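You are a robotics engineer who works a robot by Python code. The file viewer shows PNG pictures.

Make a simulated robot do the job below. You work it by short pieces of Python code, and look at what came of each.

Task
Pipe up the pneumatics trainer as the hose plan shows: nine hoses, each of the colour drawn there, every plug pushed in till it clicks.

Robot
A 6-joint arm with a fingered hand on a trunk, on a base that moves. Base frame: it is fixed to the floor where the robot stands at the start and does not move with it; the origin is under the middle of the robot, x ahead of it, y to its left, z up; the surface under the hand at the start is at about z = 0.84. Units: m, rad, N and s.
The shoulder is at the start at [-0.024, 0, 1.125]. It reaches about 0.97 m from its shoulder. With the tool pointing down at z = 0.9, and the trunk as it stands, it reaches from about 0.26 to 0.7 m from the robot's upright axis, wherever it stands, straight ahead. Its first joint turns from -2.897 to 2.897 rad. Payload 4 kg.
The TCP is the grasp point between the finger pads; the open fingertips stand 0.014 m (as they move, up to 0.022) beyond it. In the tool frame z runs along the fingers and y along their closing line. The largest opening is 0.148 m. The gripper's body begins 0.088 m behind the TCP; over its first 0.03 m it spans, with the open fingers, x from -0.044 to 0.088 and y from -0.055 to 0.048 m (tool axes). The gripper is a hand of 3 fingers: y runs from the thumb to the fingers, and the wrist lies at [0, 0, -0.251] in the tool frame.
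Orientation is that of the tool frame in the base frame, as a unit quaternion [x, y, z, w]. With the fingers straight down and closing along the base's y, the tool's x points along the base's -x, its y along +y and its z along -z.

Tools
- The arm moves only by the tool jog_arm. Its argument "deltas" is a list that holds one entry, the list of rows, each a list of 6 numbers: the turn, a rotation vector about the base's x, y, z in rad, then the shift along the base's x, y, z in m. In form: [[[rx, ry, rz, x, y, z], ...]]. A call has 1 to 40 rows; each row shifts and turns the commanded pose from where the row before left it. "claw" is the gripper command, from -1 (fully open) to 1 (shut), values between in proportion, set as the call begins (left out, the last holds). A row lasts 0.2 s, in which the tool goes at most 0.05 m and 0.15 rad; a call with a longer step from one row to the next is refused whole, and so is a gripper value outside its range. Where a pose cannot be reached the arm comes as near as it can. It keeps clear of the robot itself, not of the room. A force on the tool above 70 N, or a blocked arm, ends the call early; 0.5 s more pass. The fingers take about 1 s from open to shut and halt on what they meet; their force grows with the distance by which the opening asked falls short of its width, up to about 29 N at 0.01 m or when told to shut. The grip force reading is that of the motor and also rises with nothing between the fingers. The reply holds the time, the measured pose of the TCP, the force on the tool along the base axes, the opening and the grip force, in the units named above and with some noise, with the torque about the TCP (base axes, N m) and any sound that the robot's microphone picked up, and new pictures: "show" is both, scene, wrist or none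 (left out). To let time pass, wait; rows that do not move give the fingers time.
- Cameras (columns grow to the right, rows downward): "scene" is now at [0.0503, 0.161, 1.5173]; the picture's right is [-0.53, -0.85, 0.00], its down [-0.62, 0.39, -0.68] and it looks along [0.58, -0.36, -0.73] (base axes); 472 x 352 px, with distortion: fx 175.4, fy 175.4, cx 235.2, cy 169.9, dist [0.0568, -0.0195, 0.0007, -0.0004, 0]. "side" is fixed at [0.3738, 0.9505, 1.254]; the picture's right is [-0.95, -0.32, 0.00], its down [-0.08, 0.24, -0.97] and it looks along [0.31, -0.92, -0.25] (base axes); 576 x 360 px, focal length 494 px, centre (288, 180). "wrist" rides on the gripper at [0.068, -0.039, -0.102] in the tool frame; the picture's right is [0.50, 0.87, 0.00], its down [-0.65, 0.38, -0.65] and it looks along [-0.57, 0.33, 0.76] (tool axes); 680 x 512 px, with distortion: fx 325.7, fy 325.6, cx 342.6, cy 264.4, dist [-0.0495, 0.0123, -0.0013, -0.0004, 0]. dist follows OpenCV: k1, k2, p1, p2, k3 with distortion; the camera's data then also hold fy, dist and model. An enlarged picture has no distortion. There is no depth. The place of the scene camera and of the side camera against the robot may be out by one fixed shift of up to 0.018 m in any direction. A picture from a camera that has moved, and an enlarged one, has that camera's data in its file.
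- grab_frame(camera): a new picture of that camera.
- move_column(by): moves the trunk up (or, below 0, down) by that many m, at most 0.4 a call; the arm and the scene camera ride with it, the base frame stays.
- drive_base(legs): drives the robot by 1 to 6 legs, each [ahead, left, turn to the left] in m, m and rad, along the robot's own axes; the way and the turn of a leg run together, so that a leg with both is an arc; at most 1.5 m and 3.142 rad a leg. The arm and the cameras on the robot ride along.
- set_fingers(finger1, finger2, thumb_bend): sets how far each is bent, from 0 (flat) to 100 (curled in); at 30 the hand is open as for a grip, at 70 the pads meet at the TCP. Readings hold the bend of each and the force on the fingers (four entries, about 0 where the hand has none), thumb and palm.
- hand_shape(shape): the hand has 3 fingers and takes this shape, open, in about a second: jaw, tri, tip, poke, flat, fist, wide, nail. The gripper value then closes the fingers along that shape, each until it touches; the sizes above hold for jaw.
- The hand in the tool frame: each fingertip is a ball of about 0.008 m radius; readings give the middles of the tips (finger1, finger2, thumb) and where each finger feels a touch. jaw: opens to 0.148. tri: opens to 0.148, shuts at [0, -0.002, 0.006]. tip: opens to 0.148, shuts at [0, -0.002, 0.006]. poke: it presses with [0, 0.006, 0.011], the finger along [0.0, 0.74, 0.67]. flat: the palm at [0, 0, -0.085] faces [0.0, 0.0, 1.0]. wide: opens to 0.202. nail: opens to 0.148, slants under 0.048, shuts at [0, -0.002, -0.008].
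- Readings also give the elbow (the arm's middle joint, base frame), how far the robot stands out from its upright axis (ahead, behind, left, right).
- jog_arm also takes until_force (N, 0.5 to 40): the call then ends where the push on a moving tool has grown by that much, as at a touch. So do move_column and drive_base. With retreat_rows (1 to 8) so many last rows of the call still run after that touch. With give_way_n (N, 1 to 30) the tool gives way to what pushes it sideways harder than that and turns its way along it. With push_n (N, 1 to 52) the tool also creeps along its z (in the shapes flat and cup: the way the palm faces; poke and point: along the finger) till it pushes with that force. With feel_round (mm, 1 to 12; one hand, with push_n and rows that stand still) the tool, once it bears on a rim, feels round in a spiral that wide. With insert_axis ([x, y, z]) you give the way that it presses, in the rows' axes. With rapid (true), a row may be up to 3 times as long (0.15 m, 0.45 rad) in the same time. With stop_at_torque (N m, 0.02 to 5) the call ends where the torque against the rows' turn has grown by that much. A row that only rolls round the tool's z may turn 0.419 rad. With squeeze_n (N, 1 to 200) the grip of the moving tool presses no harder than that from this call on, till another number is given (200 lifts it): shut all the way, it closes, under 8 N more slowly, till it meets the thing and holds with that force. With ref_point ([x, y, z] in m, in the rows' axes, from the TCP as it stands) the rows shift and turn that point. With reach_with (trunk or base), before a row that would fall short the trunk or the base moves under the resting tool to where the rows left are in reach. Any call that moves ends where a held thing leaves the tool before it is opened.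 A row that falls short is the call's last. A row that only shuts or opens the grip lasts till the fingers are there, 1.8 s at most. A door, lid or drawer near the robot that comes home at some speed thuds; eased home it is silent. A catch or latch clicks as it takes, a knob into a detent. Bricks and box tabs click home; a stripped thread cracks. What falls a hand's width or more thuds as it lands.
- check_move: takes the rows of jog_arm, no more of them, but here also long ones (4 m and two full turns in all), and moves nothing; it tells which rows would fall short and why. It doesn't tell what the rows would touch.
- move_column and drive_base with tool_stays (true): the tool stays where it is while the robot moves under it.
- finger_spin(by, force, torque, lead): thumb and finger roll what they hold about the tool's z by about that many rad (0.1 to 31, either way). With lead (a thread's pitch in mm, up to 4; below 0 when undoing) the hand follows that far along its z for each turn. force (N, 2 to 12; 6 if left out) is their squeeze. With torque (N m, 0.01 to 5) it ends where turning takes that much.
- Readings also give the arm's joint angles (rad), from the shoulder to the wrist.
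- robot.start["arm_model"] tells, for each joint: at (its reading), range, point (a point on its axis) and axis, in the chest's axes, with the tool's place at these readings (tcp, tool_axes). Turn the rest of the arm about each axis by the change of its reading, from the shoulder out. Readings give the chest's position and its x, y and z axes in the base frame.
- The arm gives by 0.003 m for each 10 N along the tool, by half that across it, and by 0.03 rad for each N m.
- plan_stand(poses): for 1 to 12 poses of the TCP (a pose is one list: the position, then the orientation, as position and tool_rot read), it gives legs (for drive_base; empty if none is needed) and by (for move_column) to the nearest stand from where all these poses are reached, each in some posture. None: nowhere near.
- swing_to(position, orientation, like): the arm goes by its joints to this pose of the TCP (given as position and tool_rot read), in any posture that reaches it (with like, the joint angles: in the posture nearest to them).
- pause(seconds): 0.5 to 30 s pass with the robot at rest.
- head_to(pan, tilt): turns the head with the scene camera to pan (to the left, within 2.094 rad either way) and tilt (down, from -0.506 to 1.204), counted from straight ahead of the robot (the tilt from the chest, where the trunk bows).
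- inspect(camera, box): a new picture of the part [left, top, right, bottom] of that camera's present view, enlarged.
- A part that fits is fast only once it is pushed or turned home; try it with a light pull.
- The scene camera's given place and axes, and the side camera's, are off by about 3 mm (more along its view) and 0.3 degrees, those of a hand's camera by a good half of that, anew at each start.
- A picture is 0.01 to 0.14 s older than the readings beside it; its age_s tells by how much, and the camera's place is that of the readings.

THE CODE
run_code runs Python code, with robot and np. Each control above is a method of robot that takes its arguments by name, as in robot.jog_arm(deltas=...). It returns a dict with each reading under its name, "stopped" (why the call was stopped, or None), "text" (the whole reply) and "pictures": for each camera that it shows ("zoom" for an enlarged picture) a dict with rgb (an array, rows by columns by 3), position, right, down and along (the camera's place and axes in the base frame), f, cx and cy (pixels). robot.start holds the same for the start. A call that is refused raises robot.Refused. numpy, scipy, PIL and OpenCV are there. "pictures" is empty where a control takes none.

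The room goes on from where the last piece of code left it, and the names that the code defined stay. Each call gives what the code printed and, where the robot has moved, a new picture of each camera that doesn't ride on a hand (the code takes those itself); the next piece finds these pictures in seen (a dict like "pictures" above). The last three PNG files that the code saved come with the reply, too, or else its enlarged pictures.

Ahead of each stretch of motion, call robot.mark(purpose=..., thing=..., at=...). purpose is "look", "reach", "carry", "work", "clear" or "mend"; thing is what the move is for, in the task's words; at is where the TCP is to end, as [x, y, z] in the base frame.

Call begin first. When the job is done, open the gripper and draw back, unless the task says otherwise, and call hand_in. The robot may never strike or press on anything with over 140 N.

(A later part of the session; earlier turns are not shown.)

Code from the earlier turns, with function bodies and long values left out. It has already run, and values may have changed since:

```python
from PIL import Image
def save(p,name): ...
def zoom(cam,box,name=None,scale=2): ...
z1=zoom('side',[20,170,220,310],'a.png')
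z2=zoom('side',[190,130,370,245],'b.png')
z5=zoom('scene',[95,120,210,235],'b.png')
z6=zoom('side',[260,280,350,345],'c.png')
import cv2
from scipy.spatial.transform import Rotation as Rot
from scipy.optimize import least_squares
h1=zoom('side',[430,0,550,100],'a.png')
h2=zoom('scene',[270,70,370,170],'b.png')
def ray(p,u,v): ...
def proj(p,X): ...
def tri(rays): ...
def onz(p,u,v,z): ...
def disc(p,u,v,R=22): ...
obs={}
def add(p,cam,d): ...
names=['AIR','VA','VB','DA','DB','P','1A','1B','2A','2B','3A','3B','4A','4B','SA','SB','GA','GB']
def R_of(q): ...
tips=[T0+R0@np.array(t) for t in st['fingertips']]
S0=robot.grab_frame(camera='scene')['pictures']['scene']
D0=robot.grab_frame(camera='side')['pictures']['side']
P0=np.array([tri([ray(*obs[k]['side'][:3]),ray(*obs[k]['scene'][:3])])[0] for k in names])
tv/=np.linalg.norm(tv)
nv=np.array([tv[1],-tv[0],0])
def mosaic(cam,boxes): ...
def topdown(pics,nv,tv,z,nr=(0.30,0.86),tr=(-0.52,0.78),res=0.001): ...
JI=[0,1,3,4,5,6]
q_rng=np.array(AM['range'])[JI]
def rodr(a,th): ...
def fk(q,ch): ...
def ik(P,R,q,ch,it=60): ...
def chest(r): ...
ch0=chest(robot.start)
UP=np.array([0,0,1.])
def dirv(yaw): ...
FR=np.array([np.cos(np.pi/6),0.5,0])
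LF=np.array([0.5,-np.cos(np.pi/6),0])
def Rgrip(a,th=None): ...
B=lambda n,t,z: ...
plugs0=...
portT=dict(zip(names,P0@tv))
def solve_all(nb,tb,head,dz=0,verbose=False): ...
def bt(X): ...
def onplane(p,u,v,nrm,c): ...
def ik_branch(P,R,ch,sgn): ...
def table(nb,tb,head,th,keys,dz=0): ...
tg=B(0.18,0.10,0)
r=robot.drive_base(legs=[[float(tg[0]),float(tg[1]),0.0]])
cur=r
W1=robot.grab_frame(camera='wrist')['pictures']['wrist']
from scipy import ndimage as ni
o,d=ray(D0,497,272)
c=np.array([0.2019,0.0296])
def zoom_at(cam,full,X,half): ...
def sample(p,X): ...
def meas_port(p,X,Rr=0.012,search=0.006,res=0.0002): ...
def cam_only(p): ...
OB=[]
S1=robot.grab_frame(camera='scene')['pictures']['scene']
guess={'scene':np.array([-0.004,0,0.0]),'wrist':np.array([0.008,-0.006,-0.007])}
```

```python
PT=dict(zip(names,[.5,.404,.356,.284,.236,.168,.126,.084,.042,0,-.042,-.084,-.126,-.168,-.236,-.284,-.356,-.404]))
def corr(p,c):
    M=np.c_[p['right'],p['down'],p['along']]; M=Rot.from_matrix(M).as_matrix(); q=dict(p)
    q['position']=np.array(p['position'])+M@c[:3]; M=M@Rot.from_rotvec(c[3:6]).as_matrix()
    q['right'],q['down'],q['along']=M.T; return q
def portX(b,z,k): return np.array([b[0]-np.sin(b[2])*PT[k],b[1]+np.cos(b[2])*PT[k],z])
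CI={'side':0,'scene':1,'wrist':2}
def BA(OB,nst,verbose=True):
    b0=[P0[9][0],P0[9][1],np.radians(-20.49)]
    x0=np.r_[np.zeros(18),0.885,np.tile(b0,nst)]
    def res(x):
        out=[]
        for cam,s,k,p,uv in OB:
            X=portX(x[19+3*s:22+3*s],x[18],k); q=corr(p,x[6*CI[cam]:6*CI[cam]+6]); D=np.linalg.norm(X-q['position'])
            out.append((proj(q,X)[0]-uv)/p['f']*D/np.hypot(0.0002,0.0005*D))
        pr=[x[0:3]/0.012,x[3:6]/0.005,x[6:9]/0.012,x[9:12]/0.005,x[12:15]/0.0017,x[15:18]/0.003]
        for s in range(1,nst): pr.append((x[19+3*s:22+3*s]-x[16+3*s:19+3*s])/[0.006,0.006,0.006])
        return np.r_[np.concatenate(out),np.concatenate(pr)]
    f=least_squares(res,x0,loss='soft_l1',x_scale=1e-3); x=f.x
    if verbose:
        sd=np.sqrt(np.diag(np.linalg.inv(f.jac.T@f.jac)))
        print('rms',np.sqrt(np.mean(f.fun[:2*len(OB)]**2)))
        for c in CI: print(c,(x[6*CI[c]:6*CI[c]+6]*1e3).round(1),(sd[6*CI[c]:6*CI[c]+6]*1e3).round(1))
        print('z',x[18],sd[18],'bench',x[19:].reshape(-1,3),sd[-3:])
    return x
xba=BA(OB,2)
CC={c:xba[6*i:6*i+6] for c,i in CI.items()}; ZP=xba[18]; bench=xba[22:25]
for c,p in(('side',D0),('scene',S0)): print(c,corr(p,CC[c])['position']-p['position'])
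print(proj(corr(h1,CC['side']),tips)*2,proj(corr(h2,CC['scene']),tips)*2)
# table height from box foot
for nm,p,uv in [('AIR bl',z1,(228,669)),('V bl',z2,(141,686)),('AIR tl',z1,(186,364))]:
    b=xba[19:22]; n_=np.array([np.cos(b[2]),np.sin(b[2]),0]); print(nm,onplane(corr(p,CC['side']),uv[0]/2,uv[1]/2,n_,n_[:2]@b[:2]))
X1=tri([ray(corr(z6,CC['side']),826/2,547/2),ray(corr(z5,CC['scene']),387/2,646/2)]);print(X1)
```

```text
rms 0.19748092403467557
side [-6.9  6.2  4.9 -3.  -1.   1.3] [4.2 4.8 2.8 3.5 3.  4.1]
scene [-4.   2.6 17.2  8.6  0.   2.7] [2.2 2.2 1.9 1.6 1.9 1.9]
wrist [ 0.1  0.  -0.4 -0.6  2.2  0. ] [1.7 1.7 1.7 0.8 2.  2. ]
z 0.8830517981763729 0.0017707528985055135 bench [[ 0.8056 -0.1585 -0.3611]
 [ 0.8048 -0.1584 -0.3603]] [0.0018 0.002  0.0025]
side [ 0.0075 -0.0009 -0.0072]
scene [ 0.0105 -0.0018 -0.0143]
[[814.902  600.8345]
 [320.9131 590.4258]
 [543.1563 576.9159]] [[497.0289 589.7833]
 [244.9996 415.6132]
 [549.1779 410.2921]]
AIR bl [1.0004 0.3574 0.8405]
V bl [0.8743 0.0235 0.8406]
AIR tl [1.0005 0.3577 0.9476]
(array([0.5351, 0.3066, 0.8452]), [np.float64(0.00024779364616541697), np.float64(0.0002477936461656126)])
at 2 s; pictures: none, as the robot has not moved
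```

```python
def set_bench(b):
    global nv,tv,bench,NF,T2B
    bench=np.array(b); nv=np.array([np.cos(b[2]),np.sin(b[2]),0]); tv=np.array([-np.sin(b[2]),np.cos(b[2]),0]); NF=nv[:2]@b[:2]; T2B=tv[:2]@b[:2]
set_bench(bench); print(NF,T2B)
def PX(k): return portX(bench,ZP,k)
side_fix=[xba[19:22].copy()]
def corrected(p,cam):
    q=corr(p,CC[cam])
    if cam=='side':   # carry from the first stand's frame to the present one
        b0=side_fix[0]; Rz=rodr(UP,bench[2]-b0[2]); q['position']=Rz@(q['position']-[b0[0],b0[1],0])+[bench[0],bench[1],0]
        for k in('right','down','along'): q[k]=Rz@q[k]
    q['cam']=cam; return q
def grab(cam): return corrected(robot.grab_frame(camera=cam)['pictures'][cam],cam)
def zat(cam,full,X,half): return corrected(zoom_at(cam,full,X,half),cam)
DIM=dict(L=0.030,R=0.0090,rs=0.0035,Ls=0.016,rc0=0.005,rc1=0.0036,Lc=0.006)
def frame(yaw,pitch,roll):
    a=np.cos(pitch)*dirv(yaw)+np.sin(pitch)*UP; l=np.cross(UP,a); l/=np.linalg.norm(l); u=np.cross(a,l)
    return np.c_[a,l*np.cos(roll)+u*np.sin(roll),-l*np.sin(roll)+u*np.cos(roll)]
def ring(x,r,n): t=np.arange(n)*2*np.pi/n; return np.c_[np.full(n,x),r*np.cos(t),r*np.sin(t)]
def parts(D):
    h=D['L']/2
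    return dict(body=np.r_[ring(-h,D['R'],6),ring(h,D['R'],6)],
      stem=np.r_[ring(h,D['rs'],24),ring(h+D['Ls']-0.001,D['rs'],24),ring(h+D['Ls'],D['rs']-0.0008,24)],
      cone=np.r_[ring(-h,D['rc0'],24),ring(-h-D['Lc'],D['rc1'],24)])
def colness(rgb,col):
    f=rgb.astype(np.float32); R,G,Bc=f[...,0],f[...,1],f[...,2]; s=f.max(2)+12
    if col=='y': v=(np.minimum(R,G*1.25)-Bc)/s
    elif col=='r': v=(R-np.maximum(G,Bc))/s
    else: v=(Bc-0.5*(R+G))/s
    return v
def edges_of(p,C,F,D,step):
    # silhouette samples: (part, vertex i, vertex j, weight, outward normal)
    P_=parts(D); uv={k:proj(p,C+v@F.T) for k,v in P_.items()}; hull={k:cv2.convexHull(u.astype(np.float32),returnPoints=False)[:,0] for k,u in uv.items()}
    cam=F.T@(p['position']-C); out=[]
    front={'stem':cam[0]>D['L']/2,'cone':cam[0]<-D['L']/2}
    poly={k:uv[k][hull[k]].astype(np.float32) for k in uv}
    for k in('body','stem'):
        h=hull[k]; cen=uv[k].mean(0); acc=0
        for i,j in zip(h,np.roll(h,-1)):
            e=uv[k][j]-uv[k][i]; Ln=np.linalg.norm(e)
            if Ln<1e-6: continue
            nn=np.array([e[1],-e[0]])/Ln
            if nn@(uv[k][i]-cen)<0: nn=-nn
            m=int((Ln+acc)/step); acc=(Ln+acc)-m*step
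            for w in (np.arange(m)+.5)/max(m,1):
                pt=tuple(map(float,uv[k][i]+w*e))
                if k=='body' and any(front[o] and cv2.pointPolygonTest(poly[o],pt,True)>-1.5 for o in front): continue
                if k=='stem' and cv2.pointPolygonTest(poly['body'],pt,True)>-step: continue
                out.append((k,i,j,w,nn))
    return out
def fit_plug(pics,col,x0,prior,free_dims=False,iters=(4,2.5,1.5,1,0.7,0.6),mask=None,extra=None):
    # x = centre(3), yaw, pitch, roll ; prior = sigmas
    x=np.array(x0,float); D=dict(DIM); dk=['L','R','rs','Ls']
    pre=[]
    for p in pics:
        ppm=p['f']/((x[:3]-p['position'])@p['along'])*1e-3; s=max(0.7,0.12*ppm)
        pre.append((ppm,ni.gaussian_filter(colness(p['rgb'],col),s),[ni.gaussian_filter(p['rgb'][...,c].astype(np.float32),s) for c in range(3)]))
    for rng in iters:
        items=[]
        for p,(ppm,cn,ch3) in zip(pics,pre):
            F=frame(*x[3:6]); E=edges_of(p,x[:3],F,D,max(2.0,0.8*ppm)); P_=parts(D)
            if rng>2: E=[e for e in E if e[0]=='body']
            if not E: continue
            Xl=np.array([P_[k][i]*(1-w)+P_[k][j]*w for k,i,j,w,_ in E]); N=np.array([e[4] for e in E]); isb=np.array([e[0]=='body' for e in E])
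            Xw=x[:3]+Xl@F.T; uv=proj(p,Xw); ss=np.arange(-rng*ppm-1,rng*ppm+1.01,0.5); pts=uv[:,None]+ss[None,:,None]*N[:,None]
            dd=max(1.0,0.25*ppm)
            S=lambda im,o: ni.map_coordinates(im,[pts[...,1]+o*N[:,None,1]-.5,pts[...,0]+o*N[:,None,0]-.5],order=1,mode='nearest')
            cin=S(cn,-dd*1.5); gc=(S(cn,-dd)-S(cn,dd))*(cin>0.42)
            gg=np.sqrt(sum((S(c,-dd)-S(c,dd))**2 for c in ch3))/255
            g=np.where(isb[:,None],np.where(gc>0.07,gg+0.3*gc,0),gg*2); g=g*np.exp(-0.5*(ss/(rng*ppm*1.2))**2)
            b=g.argmax(1); ok=(g.max(1)>0.09)&(b>0)&(b<len(ss)-1)
            H,W=cn.shape; ok&=(uv[:,0]>3)&(uv[:,0]<W-3)&(uv[:,1]>3)&(uv[:,1]<H-3)
            if mask is not None: ok&=mask(p,Xw)
            tgt=uv+ss[b][:,None]*N
            items.append((p,ppm,[e for e,o in zip(E,ok) if o],N[ok],tgt[ok]))
        def res(v):
            DD=dict(D)
            if free_dims: DD.update(zip(dk,v[6:]))
            P_=parts(DD);F=frame(*v[3:6]);o=[]
            for p,ppm,E,N,tgt in items:
                if not E: continue
                Xl=np.array([P_[k][i]*(1-w)+P_[k][j]*w for k,i,j,w,_ in E])
                o.append(((proj(p,v[:3]+Xl@F.T)-tgt)*N).sum(1)/np.hypot(0.7,(0.12+0.1*rng)*ppm))
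            pr=(v[:6]-x0)/prior
            if extra is not None: pr=np.r_[pr,extra(v[:3],F)]
            o=np.concatenate(o) if o else np.zeros(0)
            return np.r_[np.sign(o)*np.sqrt(np.log1p(o*o))*0.6,pr]
        v=np.r_[x,[D[k] for k in dk]] if free_dims else x
        f=least_squares(res,v,x_scale=np.r_[[1e-3]*3,[.03]*3,[1e-3]*(len(v)-6)]); x=f.x[:6]
        if free_dims: D.update(zip(dk,f.x[6:]))
    n=sum(len(i[2]) for i in items)
    return dict(x=x,D=D,n=[len(i[2]) for i in items],rms=np.sqrt(np.mean(f.fun[:n]**2)) if n else 9,items=items)
def overlay(p,x,D=None,size=460,marks=(),span=0.045):
    D=D or DIM; F=frame(*x[3:6]); ppm=p['f']/((x[:3]-p['position'])@p['along']); c=proj(p,x[:3]+0.006*F[:,0])[0]; s=size/(2*span*ppm)
    M=np.array([[s,0,size/2-s*(c[0]-.5)],[0,s,size/2-s*(c[1]-.5)]]); im=cv2.warpAffine(p['rgb'],M,(size,size),flags=cv2.INTER_CUBIC)
    T=lambda X:((proj(p,X)-c)*s+size/2)
    for k,v in parts(D).items():
        h=cv2.convexHull(T(x[:3]+v@F.T).astype(np.float32)); cv2.polylines(im,[(h*16).astype(np.int32)],True,(255,0,255),1,cv2.LINE_AA,4)
    for X in marks:
        u=T(X)
        if len(u)>1: cv2.polylines(im,[(u*16).astype(np.int32)],True,(0,255,255),1,cv2.LINE_AA,4)
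        else: cv2.drawMarker(im,tuple(int(round(a)) for a in u[0]),(255,255,255),cv2.MARKER_CROSS,10,1)
    return im
def show(ims,name='a.png',cols=3):
    ims=list(ims)
    while len(ims)%cols and len(ims)>cols: ims.append(np.zeros_like(ims[0]))
    Image.fromarray(np.vstack([np.hstack(ims[i:i+cols]) for i in range(0,len(ims),cols)])).save(name)
ZT=0.838
Sc=grab('scene'); Dc=grab('side')
boxes=[[x,y,x+80,y+60] for x in range(115,340,55) for y in (140,180,220)]
ms=[corrected(p,'scene') for p in mosaic('scene',boxes)]
td=topdown(ms+[Sc],nv,tv,ZT+0.007); Image.fromarray(td).save('c.png')
```

```text
0.8089226674137854 0.13552766151899867
at 2 s; pictures: c.png
```

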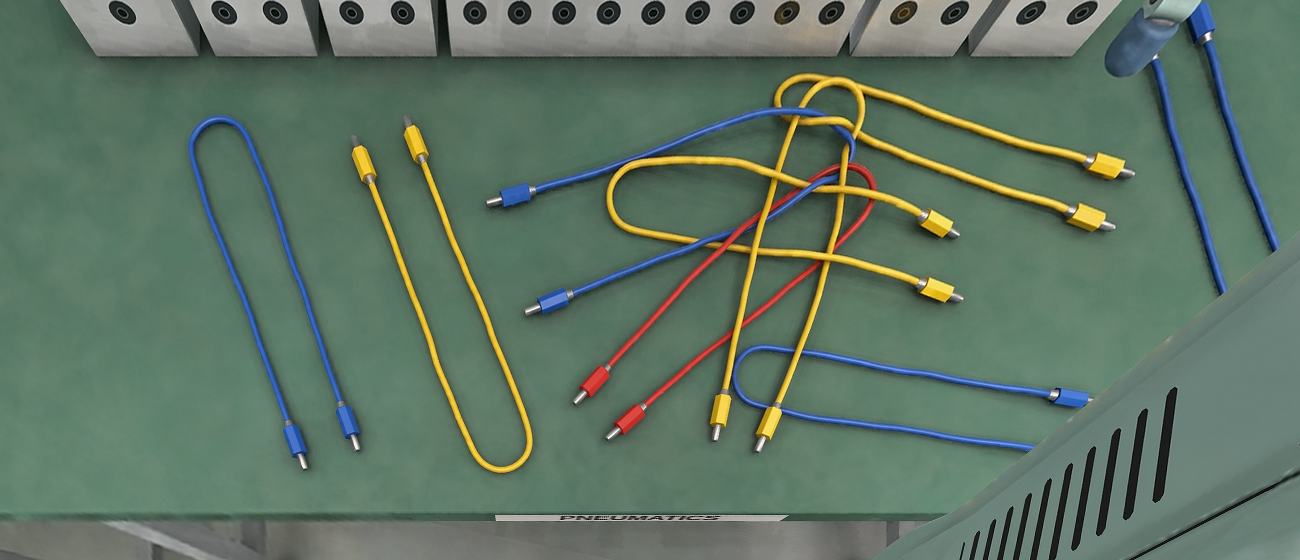

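```python
def tdp(u,v): return B(0.86-v*0.001,0.78-u*0.001,ZT+0.0075)
ims=[];FIT={}
for nm,col,(u,v),yaw in [('Y1l','y',(363,163),18),('Y1r','y',(415,143),18),('B1a','b',(295,440),197),('B2n','b',(553,301),112),('B2f','b',(515,195),106),('Rl','r',(595,381),140)]:
    C=tdp(u,v); pics=[zat('scene',Sc,C,36),zat('side',Dc,C,45)]
    f=fit_plug(pics,col,np.r_[C,np.radians(yaw),0,0],np.array([.005,.005,.003,.2,.1,.3]),free_dims=True); FIT[nm]=f
    print(nm,bt(f['x'][:3]),np.degrees(f['x'][3:]).round(1),{k:round(f['D'][k]*1e3,1) for k in('L','R','rs','Ls')},f['n'],round(f['rms'],2))
    ims+=[overlay(p,f['x'],f['D'],size=340,span=0.035) for p in pics]
show(ims,'a.png',4)
```

```text
Y1l [0.695  0.4163 0.8452] [21.  -0.2  0.7] {'L': np.float64(28.1), 'R': np.float64(8.1), 'rs': np.float64(3.5), 'Ls': np.float64(15.8)} [65, 129] 0.13
Y1r [0.7152 0.3641 0.8453] [20.4 -1.1  0.8] {'L': np.float64(28.1), 'R': np.float64(8.1), 'rs': np.float64(3.2), 'Ls': np.float64(16.1)} [63, 127] 0.18
B1a [0.4194 0.4853 0.8451] [200.8  -0.4  -1. ] {'L': np.float64(27.9), 'R': np.float64(7.9), 'rs': np.float64(2.8), 'Ls': np.float64(15.0)} [107, 139] 0.22
B2n [0.5581 0.2277 0.8463] [111.2  -2.2 -25. ] {'L': np.float64(27.7), 'R': np.float64(7.8), 'rs': np.float64(2.7), 'Ls': np.float64(15.2)} [82, 67] 0.18
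B2f [0.6657 0.2647 0.8448] [103.7  -2.3   2.6] {'L': np.float64(26.9), 'R': np.float64(7.6), 'rs': np.float64(1.6), 'Ls': np.float64(16.5)} [77, 69] 0.24
Rl [0.4783 0.1863 0.8458] [137.8  -0.7   2.3] {'L': np.float64(27.9), 'R': np.float64(7.9), 'rs': np.float64(3.2), 'Ls': np.float64(14.3)} [89, 92] 0.24
at 2 s; pictures: a.png
```

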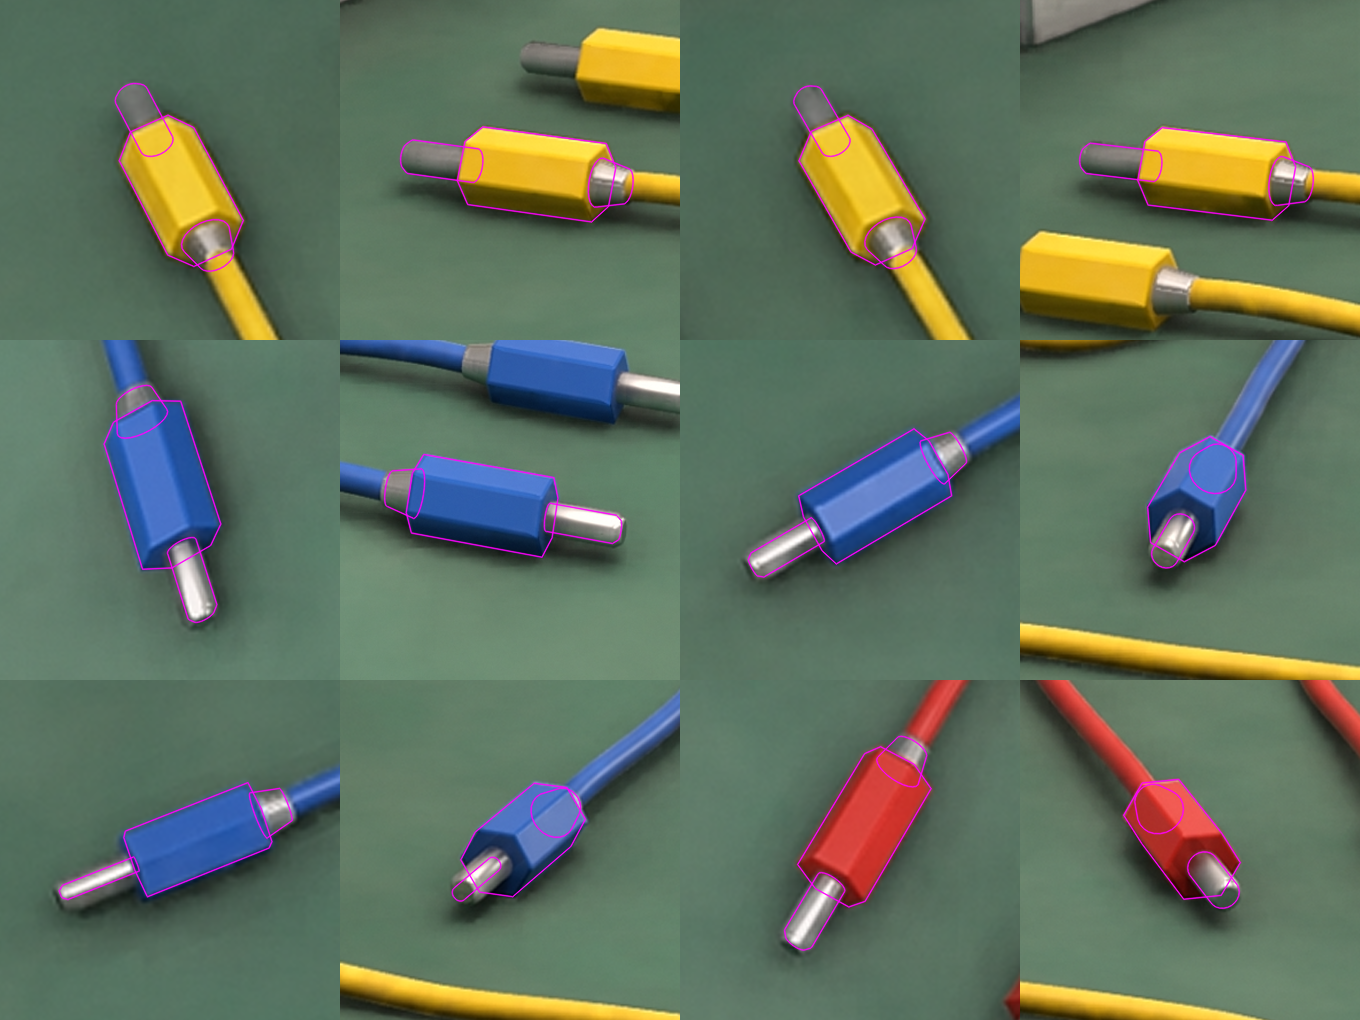

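```python
DIM.update(L=0.028,R=0.00808,rs=0.0035,Ls=0.016,rc0=0.0047,rc1=0.0034,Lc=0.006); ZT=0.8382
def pose(r): return np.array(r['position']),R_of(r['tool_rot'])
def draw_balls(p,r,im=None,rad=0.008):
    im=p['rgb'].copy() if im is None else im; T,R=pose(r)
    for t in r['fingertips']:
        X=T+R@np.array(t); d=X-p['position']; D=np.linalg.norm(d); d/=D; e1=np.cross(d,UP);e1/=np.linalg.norm(e1);e2=np.cross(d,e1)
        a=np.linspace(0,2*np.pi,40); u=proj(p,X+rad*(np.cos(a)[:,None]*e1+np.sin(a)[:,None]*e2))-.5
        cv2.polylines(im,[(u*16).astype(np.int32)],True,(255,0,0),1,cv2.LINE_AA,4)
    return im
Wc=grab('wrist'); Image.fromarray(draw_balls(Wc,cur)).resize((1360,1024),Image.LANCZOS).save('a.png')
p=corrected(robot.inspect(camera='side',box=[345,25,445,90])['pictures']['zoom'],'side'); Image.fromarray(draw_balls(p,cur)).resize((1152,720),Image.LANCZOS).save('b.png')
```

```text
at 2 s; pictures: a.png, b.png
```

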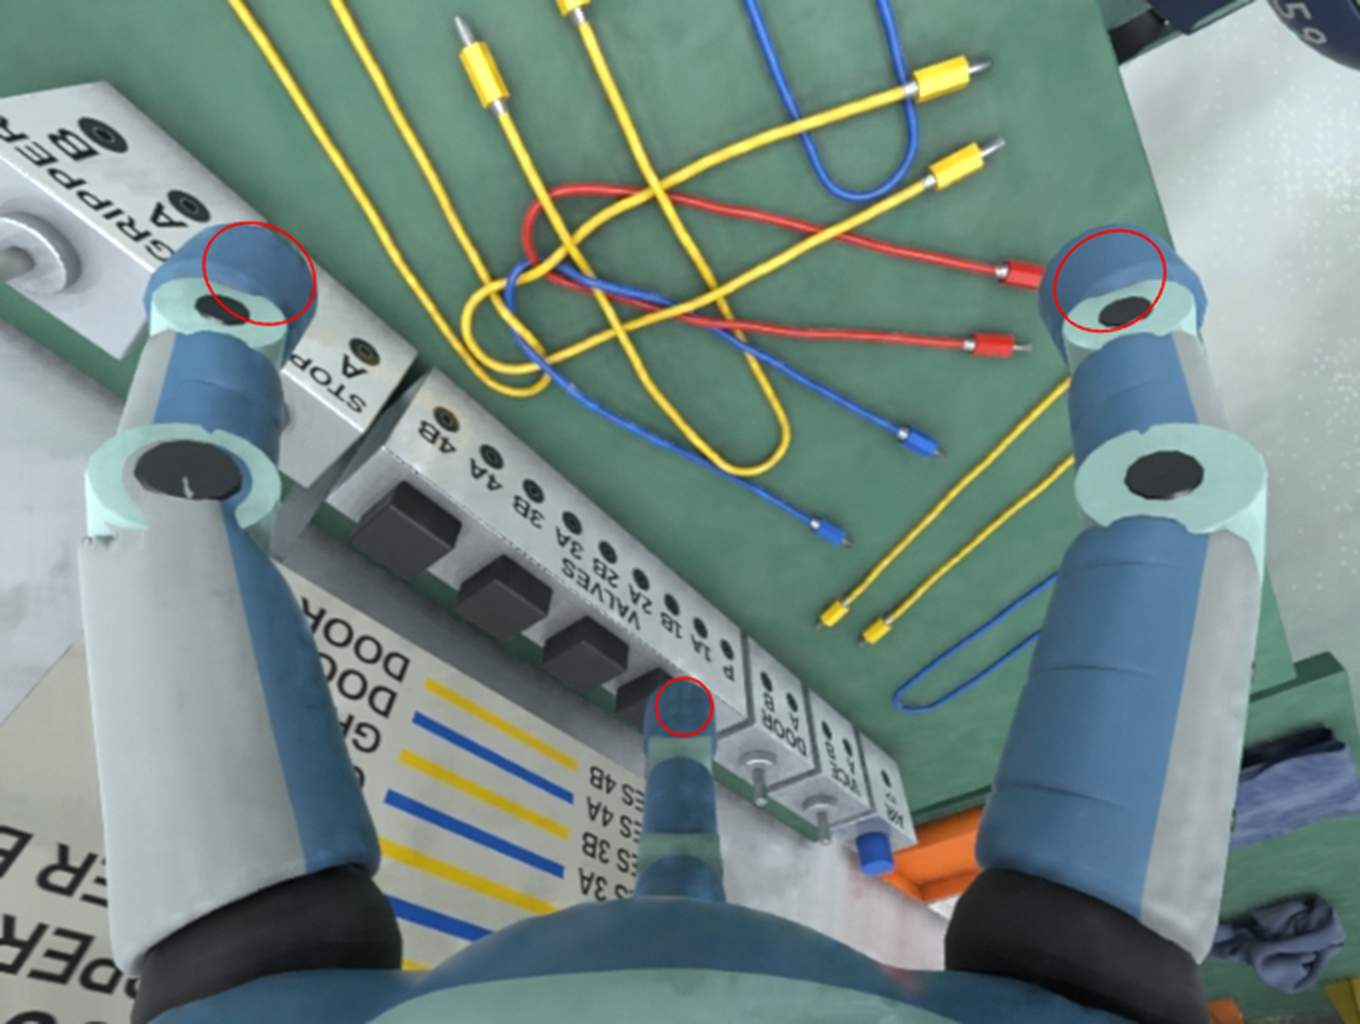

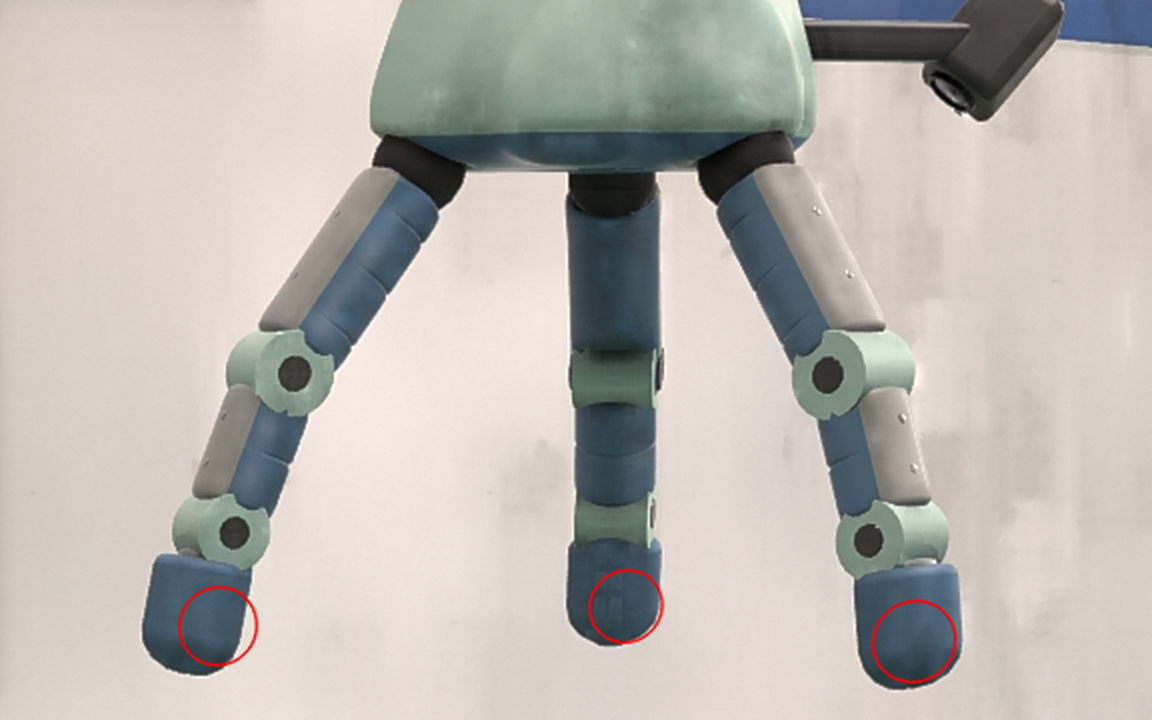

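```python
TH=np.radians(48)
Gt=-0.0093*FR+np.array([0,0,0.0095])     # pinch point in tool axes (first guess)
def tcp_for(G,R,gt=None): return G-R@(Gt if gt is None else gt)
def joints(r): return np.array(r['joint angles'])[JI]
def brief(r):
    T,R=pose(r); print('t',r['clock'],'stopped',r['stopped'],'TCP',bt(T),'F',bt(np.array(r['wrist_force'])).round(1),'q',joints(r).round(2))
    print('  bend',r['bend'],'ff',r['finger forces'],'gf',r['gripper_force'],'tips',r['fingertips'])
    for l in r['text'].split('\n'):
        if l.split(':')[0] not in robot.start and not l.startswith('at '): print('  >>',l)
def quat(R): return [float(a) for a in Rot.from_matrix(R).as_quat()]
fl=lambda v:[float(a) for a in v]
xp=FIT['B2n']['x']; a=dirv(xp[3]); G=xp[:3]-0.0085*a
Rg=Rgrip(a); Th=tcp_for(G,Rg)+0.13*UP-0.02*a
q=ik_branch(Th,Rg,chest(cur),-1); print(q)
q0=joints(cur)
for s in np.linspace(0,1,9):
    p,R,_,pt=fk(q0+(q-q0)*s,chest(cur)); print(bt(p),bt(R[:,2]).round(2),bt(pt[4]))
```

```text
[ 0.5017  0.4946  1.8803 -2.3379 -1.2867  1.6002]
[ 0.5714 -0.0533  1.1837] [-0. -0. -1.] [ 0.5715 -0.0531  1.4343]
[ 0.6228 -0.1307  1.1659] [ 0.14 -0.33 -0.93] [ 0.5886 -0.0485  1.4002]
[ 0.6908 -0.1703  1.1689] [ 0.35 -0.51 -0.78] [ 0.6033 -0.042   1.3656]
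[ 0.7647 -0.1568  1.1712] [ 0.6  -0.49 -0.64] [ 0.6155 -0.0337  1.3306]
[ 0.8214 -0.0916  1.1551] [ 0.78 -0.27 -0.56] [ 0.6251 -0.0238  1.2954]
[0.8351 0.0064 1.1147] [ 0.81  0.08 -0.58] [ 0.632  -0.0126  1.2603]
[0.7909 0.1067 1.0599] [ 0.62  0.43 -0.66] [ 0.6361 -0.0003  1.2255]
[0.6935 0.178  1.011 ] [ 0.22  0.66 -0.72] [0.6375 0.0129 1.1911]
[0.5687 0.2004 0.9896] [-0.27  0.69 -0.67] [0.636  0.0267 1.1573]
at 2 s; pictures: none, as the robot has not moved
```

```python
def finger_pts(r_tip,az):
    e=np.array([np.cos(az),np.sin(az),0]); s=np.clip((r_tip-0.008)/0.074,0,1)
    k1=0.046+s*0.018; k2=0.024+s*0.055
    P=[e*0.036+[0,0,-0.088],e*k1+[0,0,-0.042],e*k2+[0,0,-0.010],e*r_tip+[0,0,0.008]]
    return [(P[i]*(1-w)+P[i+1]*w,0.011 if i<2 else 0.009) for i in range(3) for w in(0,.33,.67,1)]
def hand_spheres(rt=(0.01,0.02,0.02)):
    S=[]
    for r_,az in zip(rt,np.radians([30,150,270])): S+=finger_pts(r_,az)
    S+=[(np.array([0,0,-0.11]),0.05),(np.array([0,0,-0.16]),0.045),(np.array([0,0,-0.21]),0.05),(np.array([0,0,-0.251]),0.06),(np.array([0.074,-0.043,-0.112]),0.025)]
    return np.array([s[0] for s in S]),np.array([s[1] for s in S])
def obstacles():
    return [((NF,T2B-0.43,ZT),(NF+0.07,T2B+0.555,ZT+0.11)),((NF+0.012,T2B-0.41,ZT),(NF+0.06,T2B+0.525,ZT+0.155)),((NF+0.085,T2B-0.26,ZT),(NF+0.12,T2B+0.26,1.30)),((1.0,-2,0),(2,2,3))]
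def clearance(T,R,rt=(0.01,0.02,0.02)):
    c,rad=hand_spheres(rt); X=bt(T+c@R.T); d=[]
    for lo,hi in obstacles(): d.append((np.linalg.norm(np.maximum(0,np.maximum(np.array(lo)-X,X-np.array(hi))),axis=1)-rad).min())
    return min(d),(X[:,2]-rad-ZT).min()
for qv in ([0.5,0.3,2.1,-1.4,-0.6,1.3],[0.55,0.3,2.1,-1.7,-0.7,1.4],[0.55,0.25,2.15,-1.9,-0.8,1.5]):
    qv=np.array(qv); print(qv); pa_,pb_=fk(q0,chest(cur))[0],fk(qv,chest(cur))[0]
    for s in np.linspace(0,1,7):
        p,R,_,pt=fk(q0+(qv-q0)*s,chest(cur)); d=pb_-pa_; w=np.clip((p-pa_)@d/(d@d),0,1)
        print(bt(p),bt(R[:,2]).round(2),np.round(clearance(p,R,(.082,)*3),3),round(np.linalg.norm(p-pa_-w*d),3))
```

```text
[ 0.5  0.3  2.1 -1.4 -0.6  1.3]
[ 0.5714 -0.0533  1.1837] [-0. -0. -1.] [0.26  0.328] 0.0
[ 0.6123 -0.1101  1.1517] [ 0.12 -0.27 -0.96] [0.192 0.276] 0.077
[ 0.6652 -0.1363  1.1353] [ 0.3  -0.43 -0.85] [0.139 0.238] 0.133
[ 0.7222 -0.1191  1.1212] [ 0.52 -0.42 -0.74] [0.093 0.222] 0.163
[ 0.7649 -0.0565  1.0988] [ 0.7  -0.24 -0.67] [0.065 0.211] 0.155
[0.7716 0.0401 1.0661] [ 0.76  0.08 -0.65] [0.062 0.154] 0.101
[0.7276 0.1479 1.0312] [ 0.63  0.44 -0.65] [0.045 0.122] 0.0
[ 0.55  0.3   2.1  -1.7  -0.7   1.4 ]
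[ 0.5714 -0.0533  1.1837] [-0. -0. -1.] [0.26  0.328] 0.0
[ 0.6117 -0.1245  1.1556] [ 0.12 -0.32 -0.94] [0.194 0.278] 0.086
[ 0.6681 -0.1576  1.1458] [ 0.32 -0.49 -0.81] [0.139 0.244] 0.147
[ 0.7292 -0.1371  1.1342] [ 0.56 -0.45 -0.69] [0.088 0.23 ] 0.182
[ 0.7692 -0.0642  1.1061] [ 0.73 -0.22 -0.65] [0.059 0.222] 0.176
[0.7604 0.0411 1.0618] [ 0.73  0.15 -0.67] [0.066 0.153] 0.115
[0.6892 0.1465 1.0168] [ 0.48  0.51 -0.71] [0.06  0.112] 0.0
[ 0.55  0.25  2.15 -1.9  -0.8   1.5 ]
[ 0.5714 -0.0533  1.1837] [-0. -0. -1.] [0.26  0.328] 0.0
[ 0.6111 -0.1306  1.1593] [ 0.13 -0.34 -0.93] [0.197 0.28 ] 0.09
[ 0.67   -0.1626  1.1555] [ 0.35 -0.52 -0.78] [0.138 0.251] 0.15
[ 0.7322 -0.1322  1.1461] [ 0.61 -0.44 -0.66] [0.085 0.239] 0.183
[ 0.7644 -0.0456  1.114 ] [ 0.76 -0.15 -0.63] [0.063 0.23 ] 0.184
[0.7351 0.0679 1.0632] [ 0.68  0.24 -0.69] [0.086 0.155] 0.124
[0.6351 0.1669 1.0168] [ 0.33  0.58 -0.75] [0.106 0.118] 0.0
at 2 s; pictures: none, as the robot has not moved
```

```python
def rows_from(poses,start=None):
    T,R=start if start is not None else pose(cur); rows=[]
    for P,Q in poses:
        rows.append(fl(np.r_[Rot.from_matrix(Q@R.T).as_rotvec(),P-T])); T,R=P,Q
    return rows
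def timed(fun,vmax=0.04,wmax=0.125,nmin=2,ease=(True,True)):
    # fun(s)->(T,R), s in 0..1 ; rows with even effort and soft ends
    ss=np.linspace(0,1,201); PR=[fun(s) for s in ss]
    c=np.array([max(np.linalg.norm(b[0]-a[0])/vmax,Rot.from_matrix(b[1]@a[1].T).magnitude()/wmax,1e-9) for a,b in zip(PR[:-1],PR[1:])]); cs=np.r_[0,np.cumsum(c)]
    n=nmin
    while True:
        w=np.ones(n)
        if ease[0] and n>=3: w[0]=0.5
        if ease[1] and n>=3: w[-1]=0.3; w[-2]=0.7
        if w.sum()>=cs[-1]: break
        n+=1
    return [fun(float(np.interp(u,cs,ss))) for u in np.cumsum(w)/w.sum()*cs[-1]]
def bez(Ps,s):
    Ps=[np.array(p,float) for p in Ps]
    while len(Ps)>1: Ps=[a*(1-s)+b*s for a,b in zip(Ps[:-1],Ps[1:])]
    return Ps[0]
def yaw_of(R): f=R@(FR*np.cos(TH)+np.array([0,0,np.sin(TH)])); return np.arctan2(f@tv,f@nv)
def rot_path(Ra,Rb,turn=None):
    # turn: the yaw change wanted (rad); the rest is blended in the turning frame
    if turn is None: turn=(yaw_of(Rb)-yaw_of(Ra)+np.pi)%(2*np.pi)-np.pi
    rest=Rot.from_matrix(rodr(UP,-turn)@Rb@Ra.T).as_rotvec()
    return lambda s: rodr(UP,turn*s)@Rot.from_rotvec(rest*s).as_matrix()@Ra
def audit(poses,rt=(0.01,0.024,0.024),verbose=True):
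    q=joints(cur); ch=chest(cur); ms=[];cl=[];es=[];Q=[];dq=[]
    for T,R in poses:
        q1,e=ik(T,R,q,ch); dq.append(np.abs(q1-q).max()); q=q1; Q.append(q); es.append(e); ms.append(np.minimum(q-q_rng[:,0],q_rng[:,1]-q).min()); cl.append(clearance(T,R,rt))
    Q=np.array(Q);cl=np.array(cl)
    out=dict(n=len(poses),err=max(es),lim=min(ms),j5=np.abs(Q[:,4]).min(),dq=max(dq),box=cl[:,0].min(),table=cl[:,1].min())
    if verbose: print('audit',{k:round(float(v),3) for k,v in out.items()},'q_end',Q[-1].round(2))
    return out
def jog(poses,still=0,**kw):
    global cur
    rows=rows_from(poses)+[[0.]*6]*still
    cur=robot.jog_arm(deltas=[rows],**kw); brief(cur)
    if poses:
        T,R=pose(cur); print('  miss mm',(bt(T-poses[-1][0])*1e3).round(1),'mrad',(bt(Rot.from_matrix(R@poses[-1][1].T).as_rotvec())*1e3).round(1))
    return cur
def checked(poses):
    c=robot.check_move(deltas=[rows_from(poses)]); print('check:',c['text'][:400].replace('\n',' | ')); return c
qv=np.array([0.55,0.2,2.17,-1.9,-0.8,1.5]); pv,Rv,_,_=fk(qv,chest(cur))
Tl=tcp_for(G,Rg)+0.04*UP-0.005*a
robot.mark(purpose='reach',thing='blue hose plug',at=fl(tcp_for(G,Rg)))
cur=robot.swing_to(position=fl(pv),orientation=quat(Rv),like=fl(np.insert(qv,2,0))); brief(cur)
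Ta,Ra=pose(cur); rp=rot_path(Ra,Rg)
ps=timed(lambda s:(bez([Ta,Tl+0.10*UP-0.02*a,Tl],s),rp(min(1,s*1.15))))
au=audit(ps); checked(ps)
```

```text
t 6.3 stopped None TCP [0.6306 0.169  1.0329] F [ 1.3 -0.3 -0.1] q [ 0.55  0.2   2.17 -1.9  -0.8   1.5 ]
  bend [30.0, 30.0, 30.0] ff [0.1, 0.0, 0.0, 0.1, 0.1, 0.1] gf 0.1 tips [[0.0705, 0.0411, 0.006], [-0.0703, 0.0407, 0.0054], [-0.0001, -0.082, 0.0066]]
audit {'n': 8.0, 'err': 0.0, 'lim': 0.404, 'j5': 0.847, 'dq': 0.095, 'box': 0.144, 'table': 0.038} q_end [ 0.46  0.67  1.9  -2.26 -1.14  1.46]
check: every row is in reach | fingertips at the last pose, as now bent (base frame): [[0.603, 0.061, 0.957], [0.674, -0.021, 0.866], [0.532, -0.022, 0.866]]
at 6 s; pictures: scene, side
```

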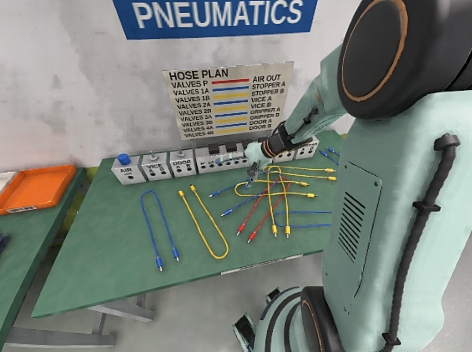

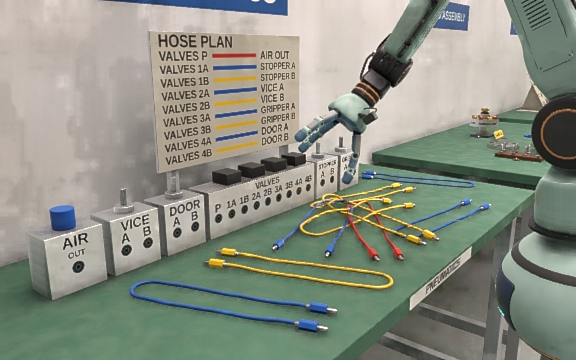

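```python
jog(ps,claw=0.61)
print(cur['finger_gap'])
Wc=grab('wrist'); Dc=grab('side')
Image.fromarray(draw_balls(Wc,cur)).resize((1020,768),Image.LANCZOS).save('a.png')
p=zat('side',Dc,np.array([G,G+0.1*UP]),50); Image.fromarray(draw_balls(p,cur)).resize((1152,720),Image.LANCZOS).save('b.png')
```

```text
t 8.4 stopped None TCP [0.565  0.2151 0.8997] F [ 1.  -0.9  1.1] q [ 0.46  0.67  1.9  -2.26 -1.14  1.46]
  bend [61.0, 61.0, 60.0] ff [0.0, 0.0, 0.1, 0.0, 0.0, 0.0] gf 10.3 tips [[0.0207, 0.0117, 0.0063], [-0.0202, 0.0123, 0.0067], [0.0, -0.0281, 0.0058]]
  >> joints allow a turn about the tool's z of: [1.396, -4.363]
  miss mm [1.7 0.8 0.1] mrad [ 5.4 -3.  -0.7]
0.0341
at 8 s; pictures: scene, side, a.png, b.png
```

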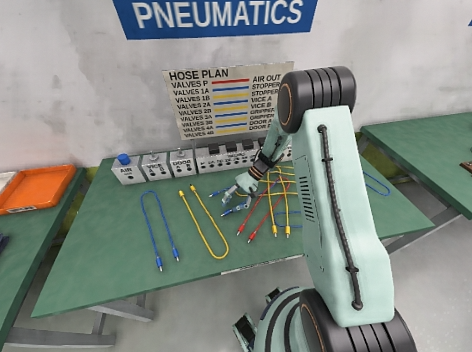

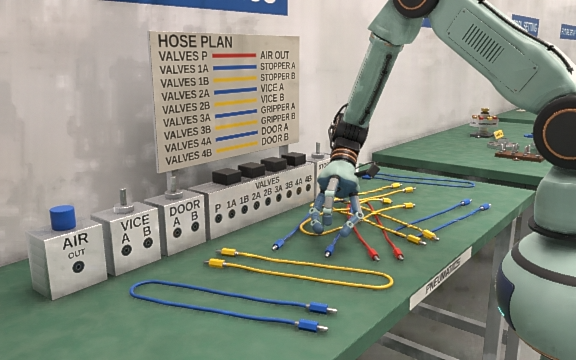

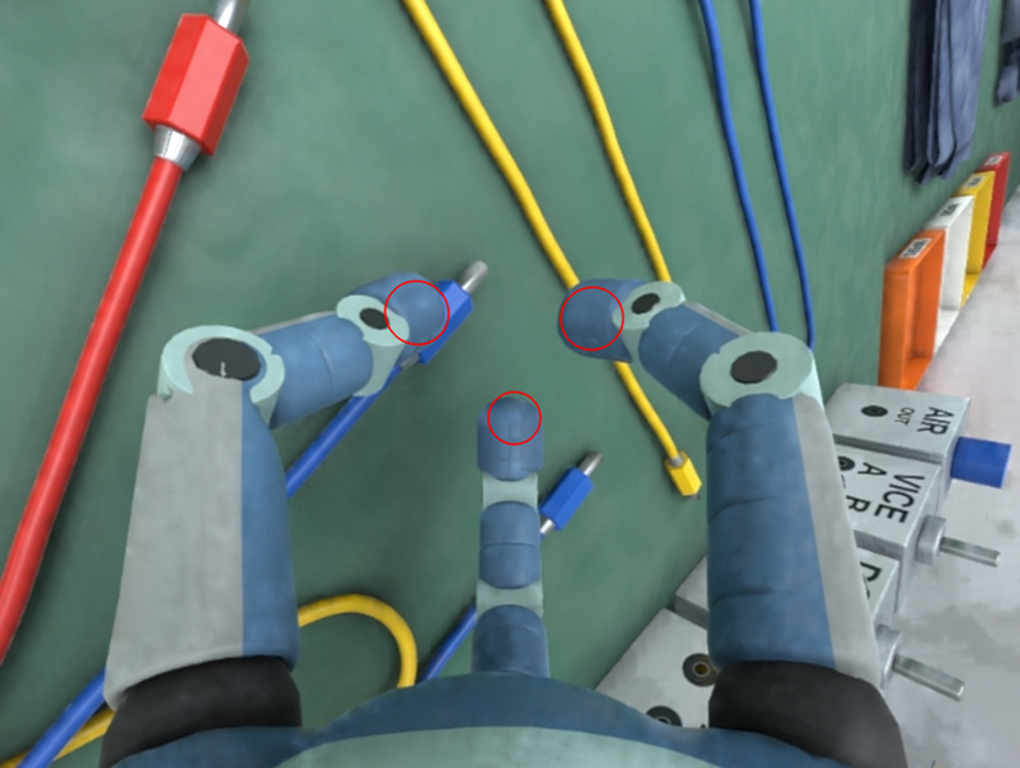

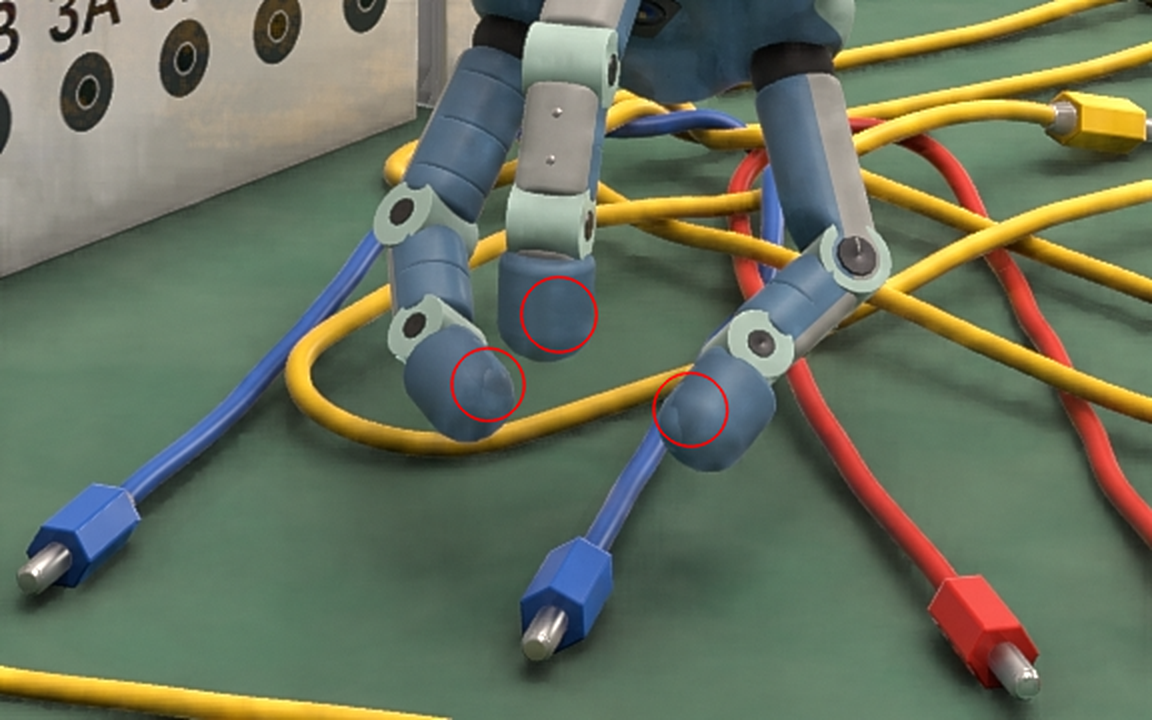

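```python
ims=[]
for nm,col in(('B2n','b'),('B2f','b'),('Rl','r'),('Y1r','y')):
    x=FIT[nm]['x']; F=frame(*x[3:]); p=zat('wrist',Wc,np.array([x[:3]-0.025*F[:,0],x[:3]+0.035*F[:,0]]),57)
    ims.append(overlay(p,x,size=400,span=0.035))
    f=fit_plug([p],col,x,np.array([.003,.003,.0001,.02,.01,.05]),iters=(2.5,1.5,1,0.7)); print(nm,(bt(f['x'][:3]-x[:3])*1e3).round(1),np.degrees(f['x'][3:]-x[3:]).round(1),f['n'],f['rms'])
    ims.append(overlay(p,f['x'],size=400,span=0.035))
show(ims,'a.png',4)
print(robot.pause.__doc__)
```

```text
B2n [-0.1 -1.3 -0. ] [-0.1 -0.1 -0.7] [89] 0.34624697717929553
B2f [-1.2 -0.6 -0. ] [ 0.   0.1 -4.1] [123] 0.27224727390681125
Rl [ 0.8 -1.3 -0. ] [-0.2 -0.1  5.7] [120] 0.33710506970741566
Y1r [-0.8 -2.3 -0. ] [1.5 0.  0.4] [106] 0.20985957925883694
None
at 8 s; pictures: a.png
```

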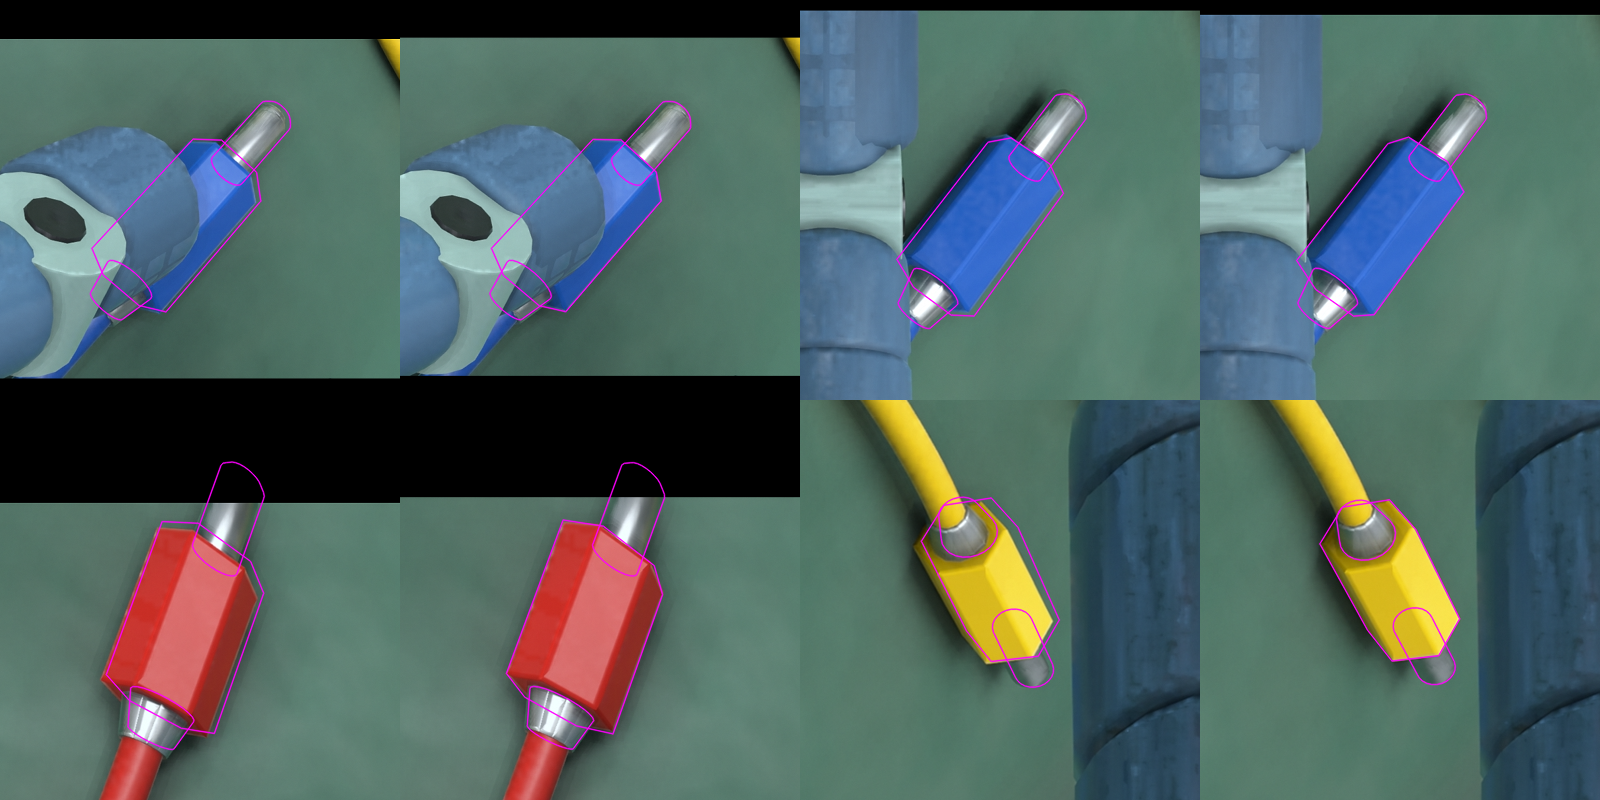

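```python
cur=robot.set_fingers(finger1=66.5,finger2=62,thumb_bend=62); brief(cur)
def tipsF(r):  # tips as (front, left, z) in mm
    t=np.array(r['fingertips']); return np.c_[t@FR,t@LF,t[:,2]]*1e3
print(tipsF(cur).round(1), np.hypot(*np.array(cur['fingertips'])[:,:2].T)*1e3)
```

```text
t 9.3 stopped None TCP [0.5651 0.2149 0.8999] F [-0.5 -0.7  1.1] q [ 0.46  0.67  1.9  -2.26 -1.14  1.46]
  bend [66.0, 62.0, 62.0] ff [0.0, 0.0, 0.0, 0.0, 0.1, 0.0] gf 0.1 tips [[0.0135, 0.0075, 0.0058], [-0.0198, 0.0114, 0.0061], [-0.0002, -0.023, 0.0064]]
  >> mean force: [0.22, -0.2, -0.17]
[[ 15.4   0.3   5.8]
 [-11.4 -19.8   6.1]
 [-11.7  19.8   6.4]] [15.4434 22.8473 23.0009]
at 9 s; pictures: scene, side
```

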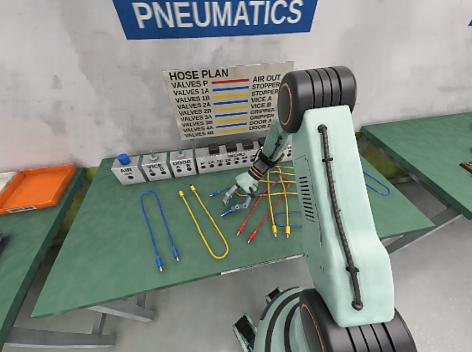

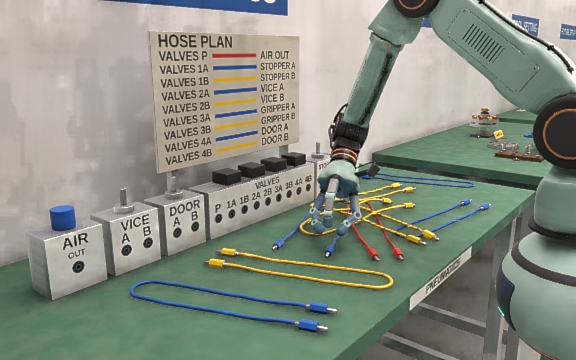

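```python
Gt=-0.0087*FR+np.array([0,0,0.006])
xp=FIT['B2n']['x'].copy(); xp[:3]+=-0.0008*tv; a=dirv(xp[3]); G=xp[:3]-0.0085*a; Rg=Rgrip(a)
G1=G.copy(); G1[2]=ZT+0.019
Ta,Ra=pose(cur); Tb=tcp_for(G1,Rg); rp=rot_path(Ra,Rg)
jog(timed(lambda s:(bez([Ta,Tb+0.012*UP,Tb],s),rp(s)),vmax=0.02,nmin=3))
def tipsW(r): T,R=pose(r); return np.array([T+R@np.array(t) for t in r['fingertips']])
Ta,Ra=pose(cur); Tc=Tb-0.013*UP
jog([(Ta+(Tc-Ta)*s,Rg) for s in np.linspace(0,1,8)[1:]],until_force=2.5)
print('tips above table mm',((tipsW(cur)[:,2]-ZT)*1e3).round(1))
Wc=grab('wrist'); Dc=grab('side')
pw=zat('wrist',Wc,np.array([xp[:3]-0.025*a,xp[:3]+0.035*a]),70); pd=zat('side',Dc,xp[:3],40)
pw2=dict(pw,rgb=draw_balls(pw,cur)); pd2=dict(pd,rgb=draw_balls(pd,cur))
show([overlay(pw2,xp,size=640),overlay(pd2,xp,size=640)],'a.png')
```

```text
t 10.4 stopped None TCP [0.5596 0.2207 0.868 ] F [ 0.1 -0.4  0.7] q [ 0.45  0.74  1.9  -2.22 -1.09  1.41]
  bend [66.0, 62.0, 62.0] ff [0.0, 0.0, 0.1, 0.0, 0.1, 0.1] gf 0.1 tips [[0.0135, 0.0075, 0.0058], [-0.0198, 0.0114, 0.0061], [-0.0002, -0.023, 0.0064]]
  >> joints allow a turn about the tool's z of: [1.571, -4.363]
  miss mm [-1.1  0.4  0.3] mrad [-5.7 -2.9 -1.6]
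t 11.9 stopped stopped in row 5: the force on the tool changed by as much as was asked; the commanded pose now lies on the row's line, as far along as the tool got TCP [0.5603 0.2191 0.8633] F [-0.1 -0.9  0.4] q [ 0.45  0.76  1.88 -2.22 -1.09  1.41]
  bend [66.0, 62.0, 61.0] ff [0.1, 0.0, 0.0, 0.0, 0.8, 0.0] gf 0.2 tips [[0.0135, 0.0075, 0.0058], [-0.0198, 0.0114, 0.0061], [-0.0002, -0.023, 0.0064]]
  >> touch: [-, -, [-0.0055, -0.0251, 0.0156]]
  >> joints allow a turn about the tool's z of: [1.571, -4.363]
  >> stopped in row 5: the force on the tool changed by as much as was asked; the commanded pose now lies on the row's line, as far along as the tool got
  miss mm [-0.4 -1.1  8.6] mrad [ 3.7  4.4 -2.2]
tips above table mm [32.8 12.4 12.2]
at 12 s; pictures: scene, side, a.png
```

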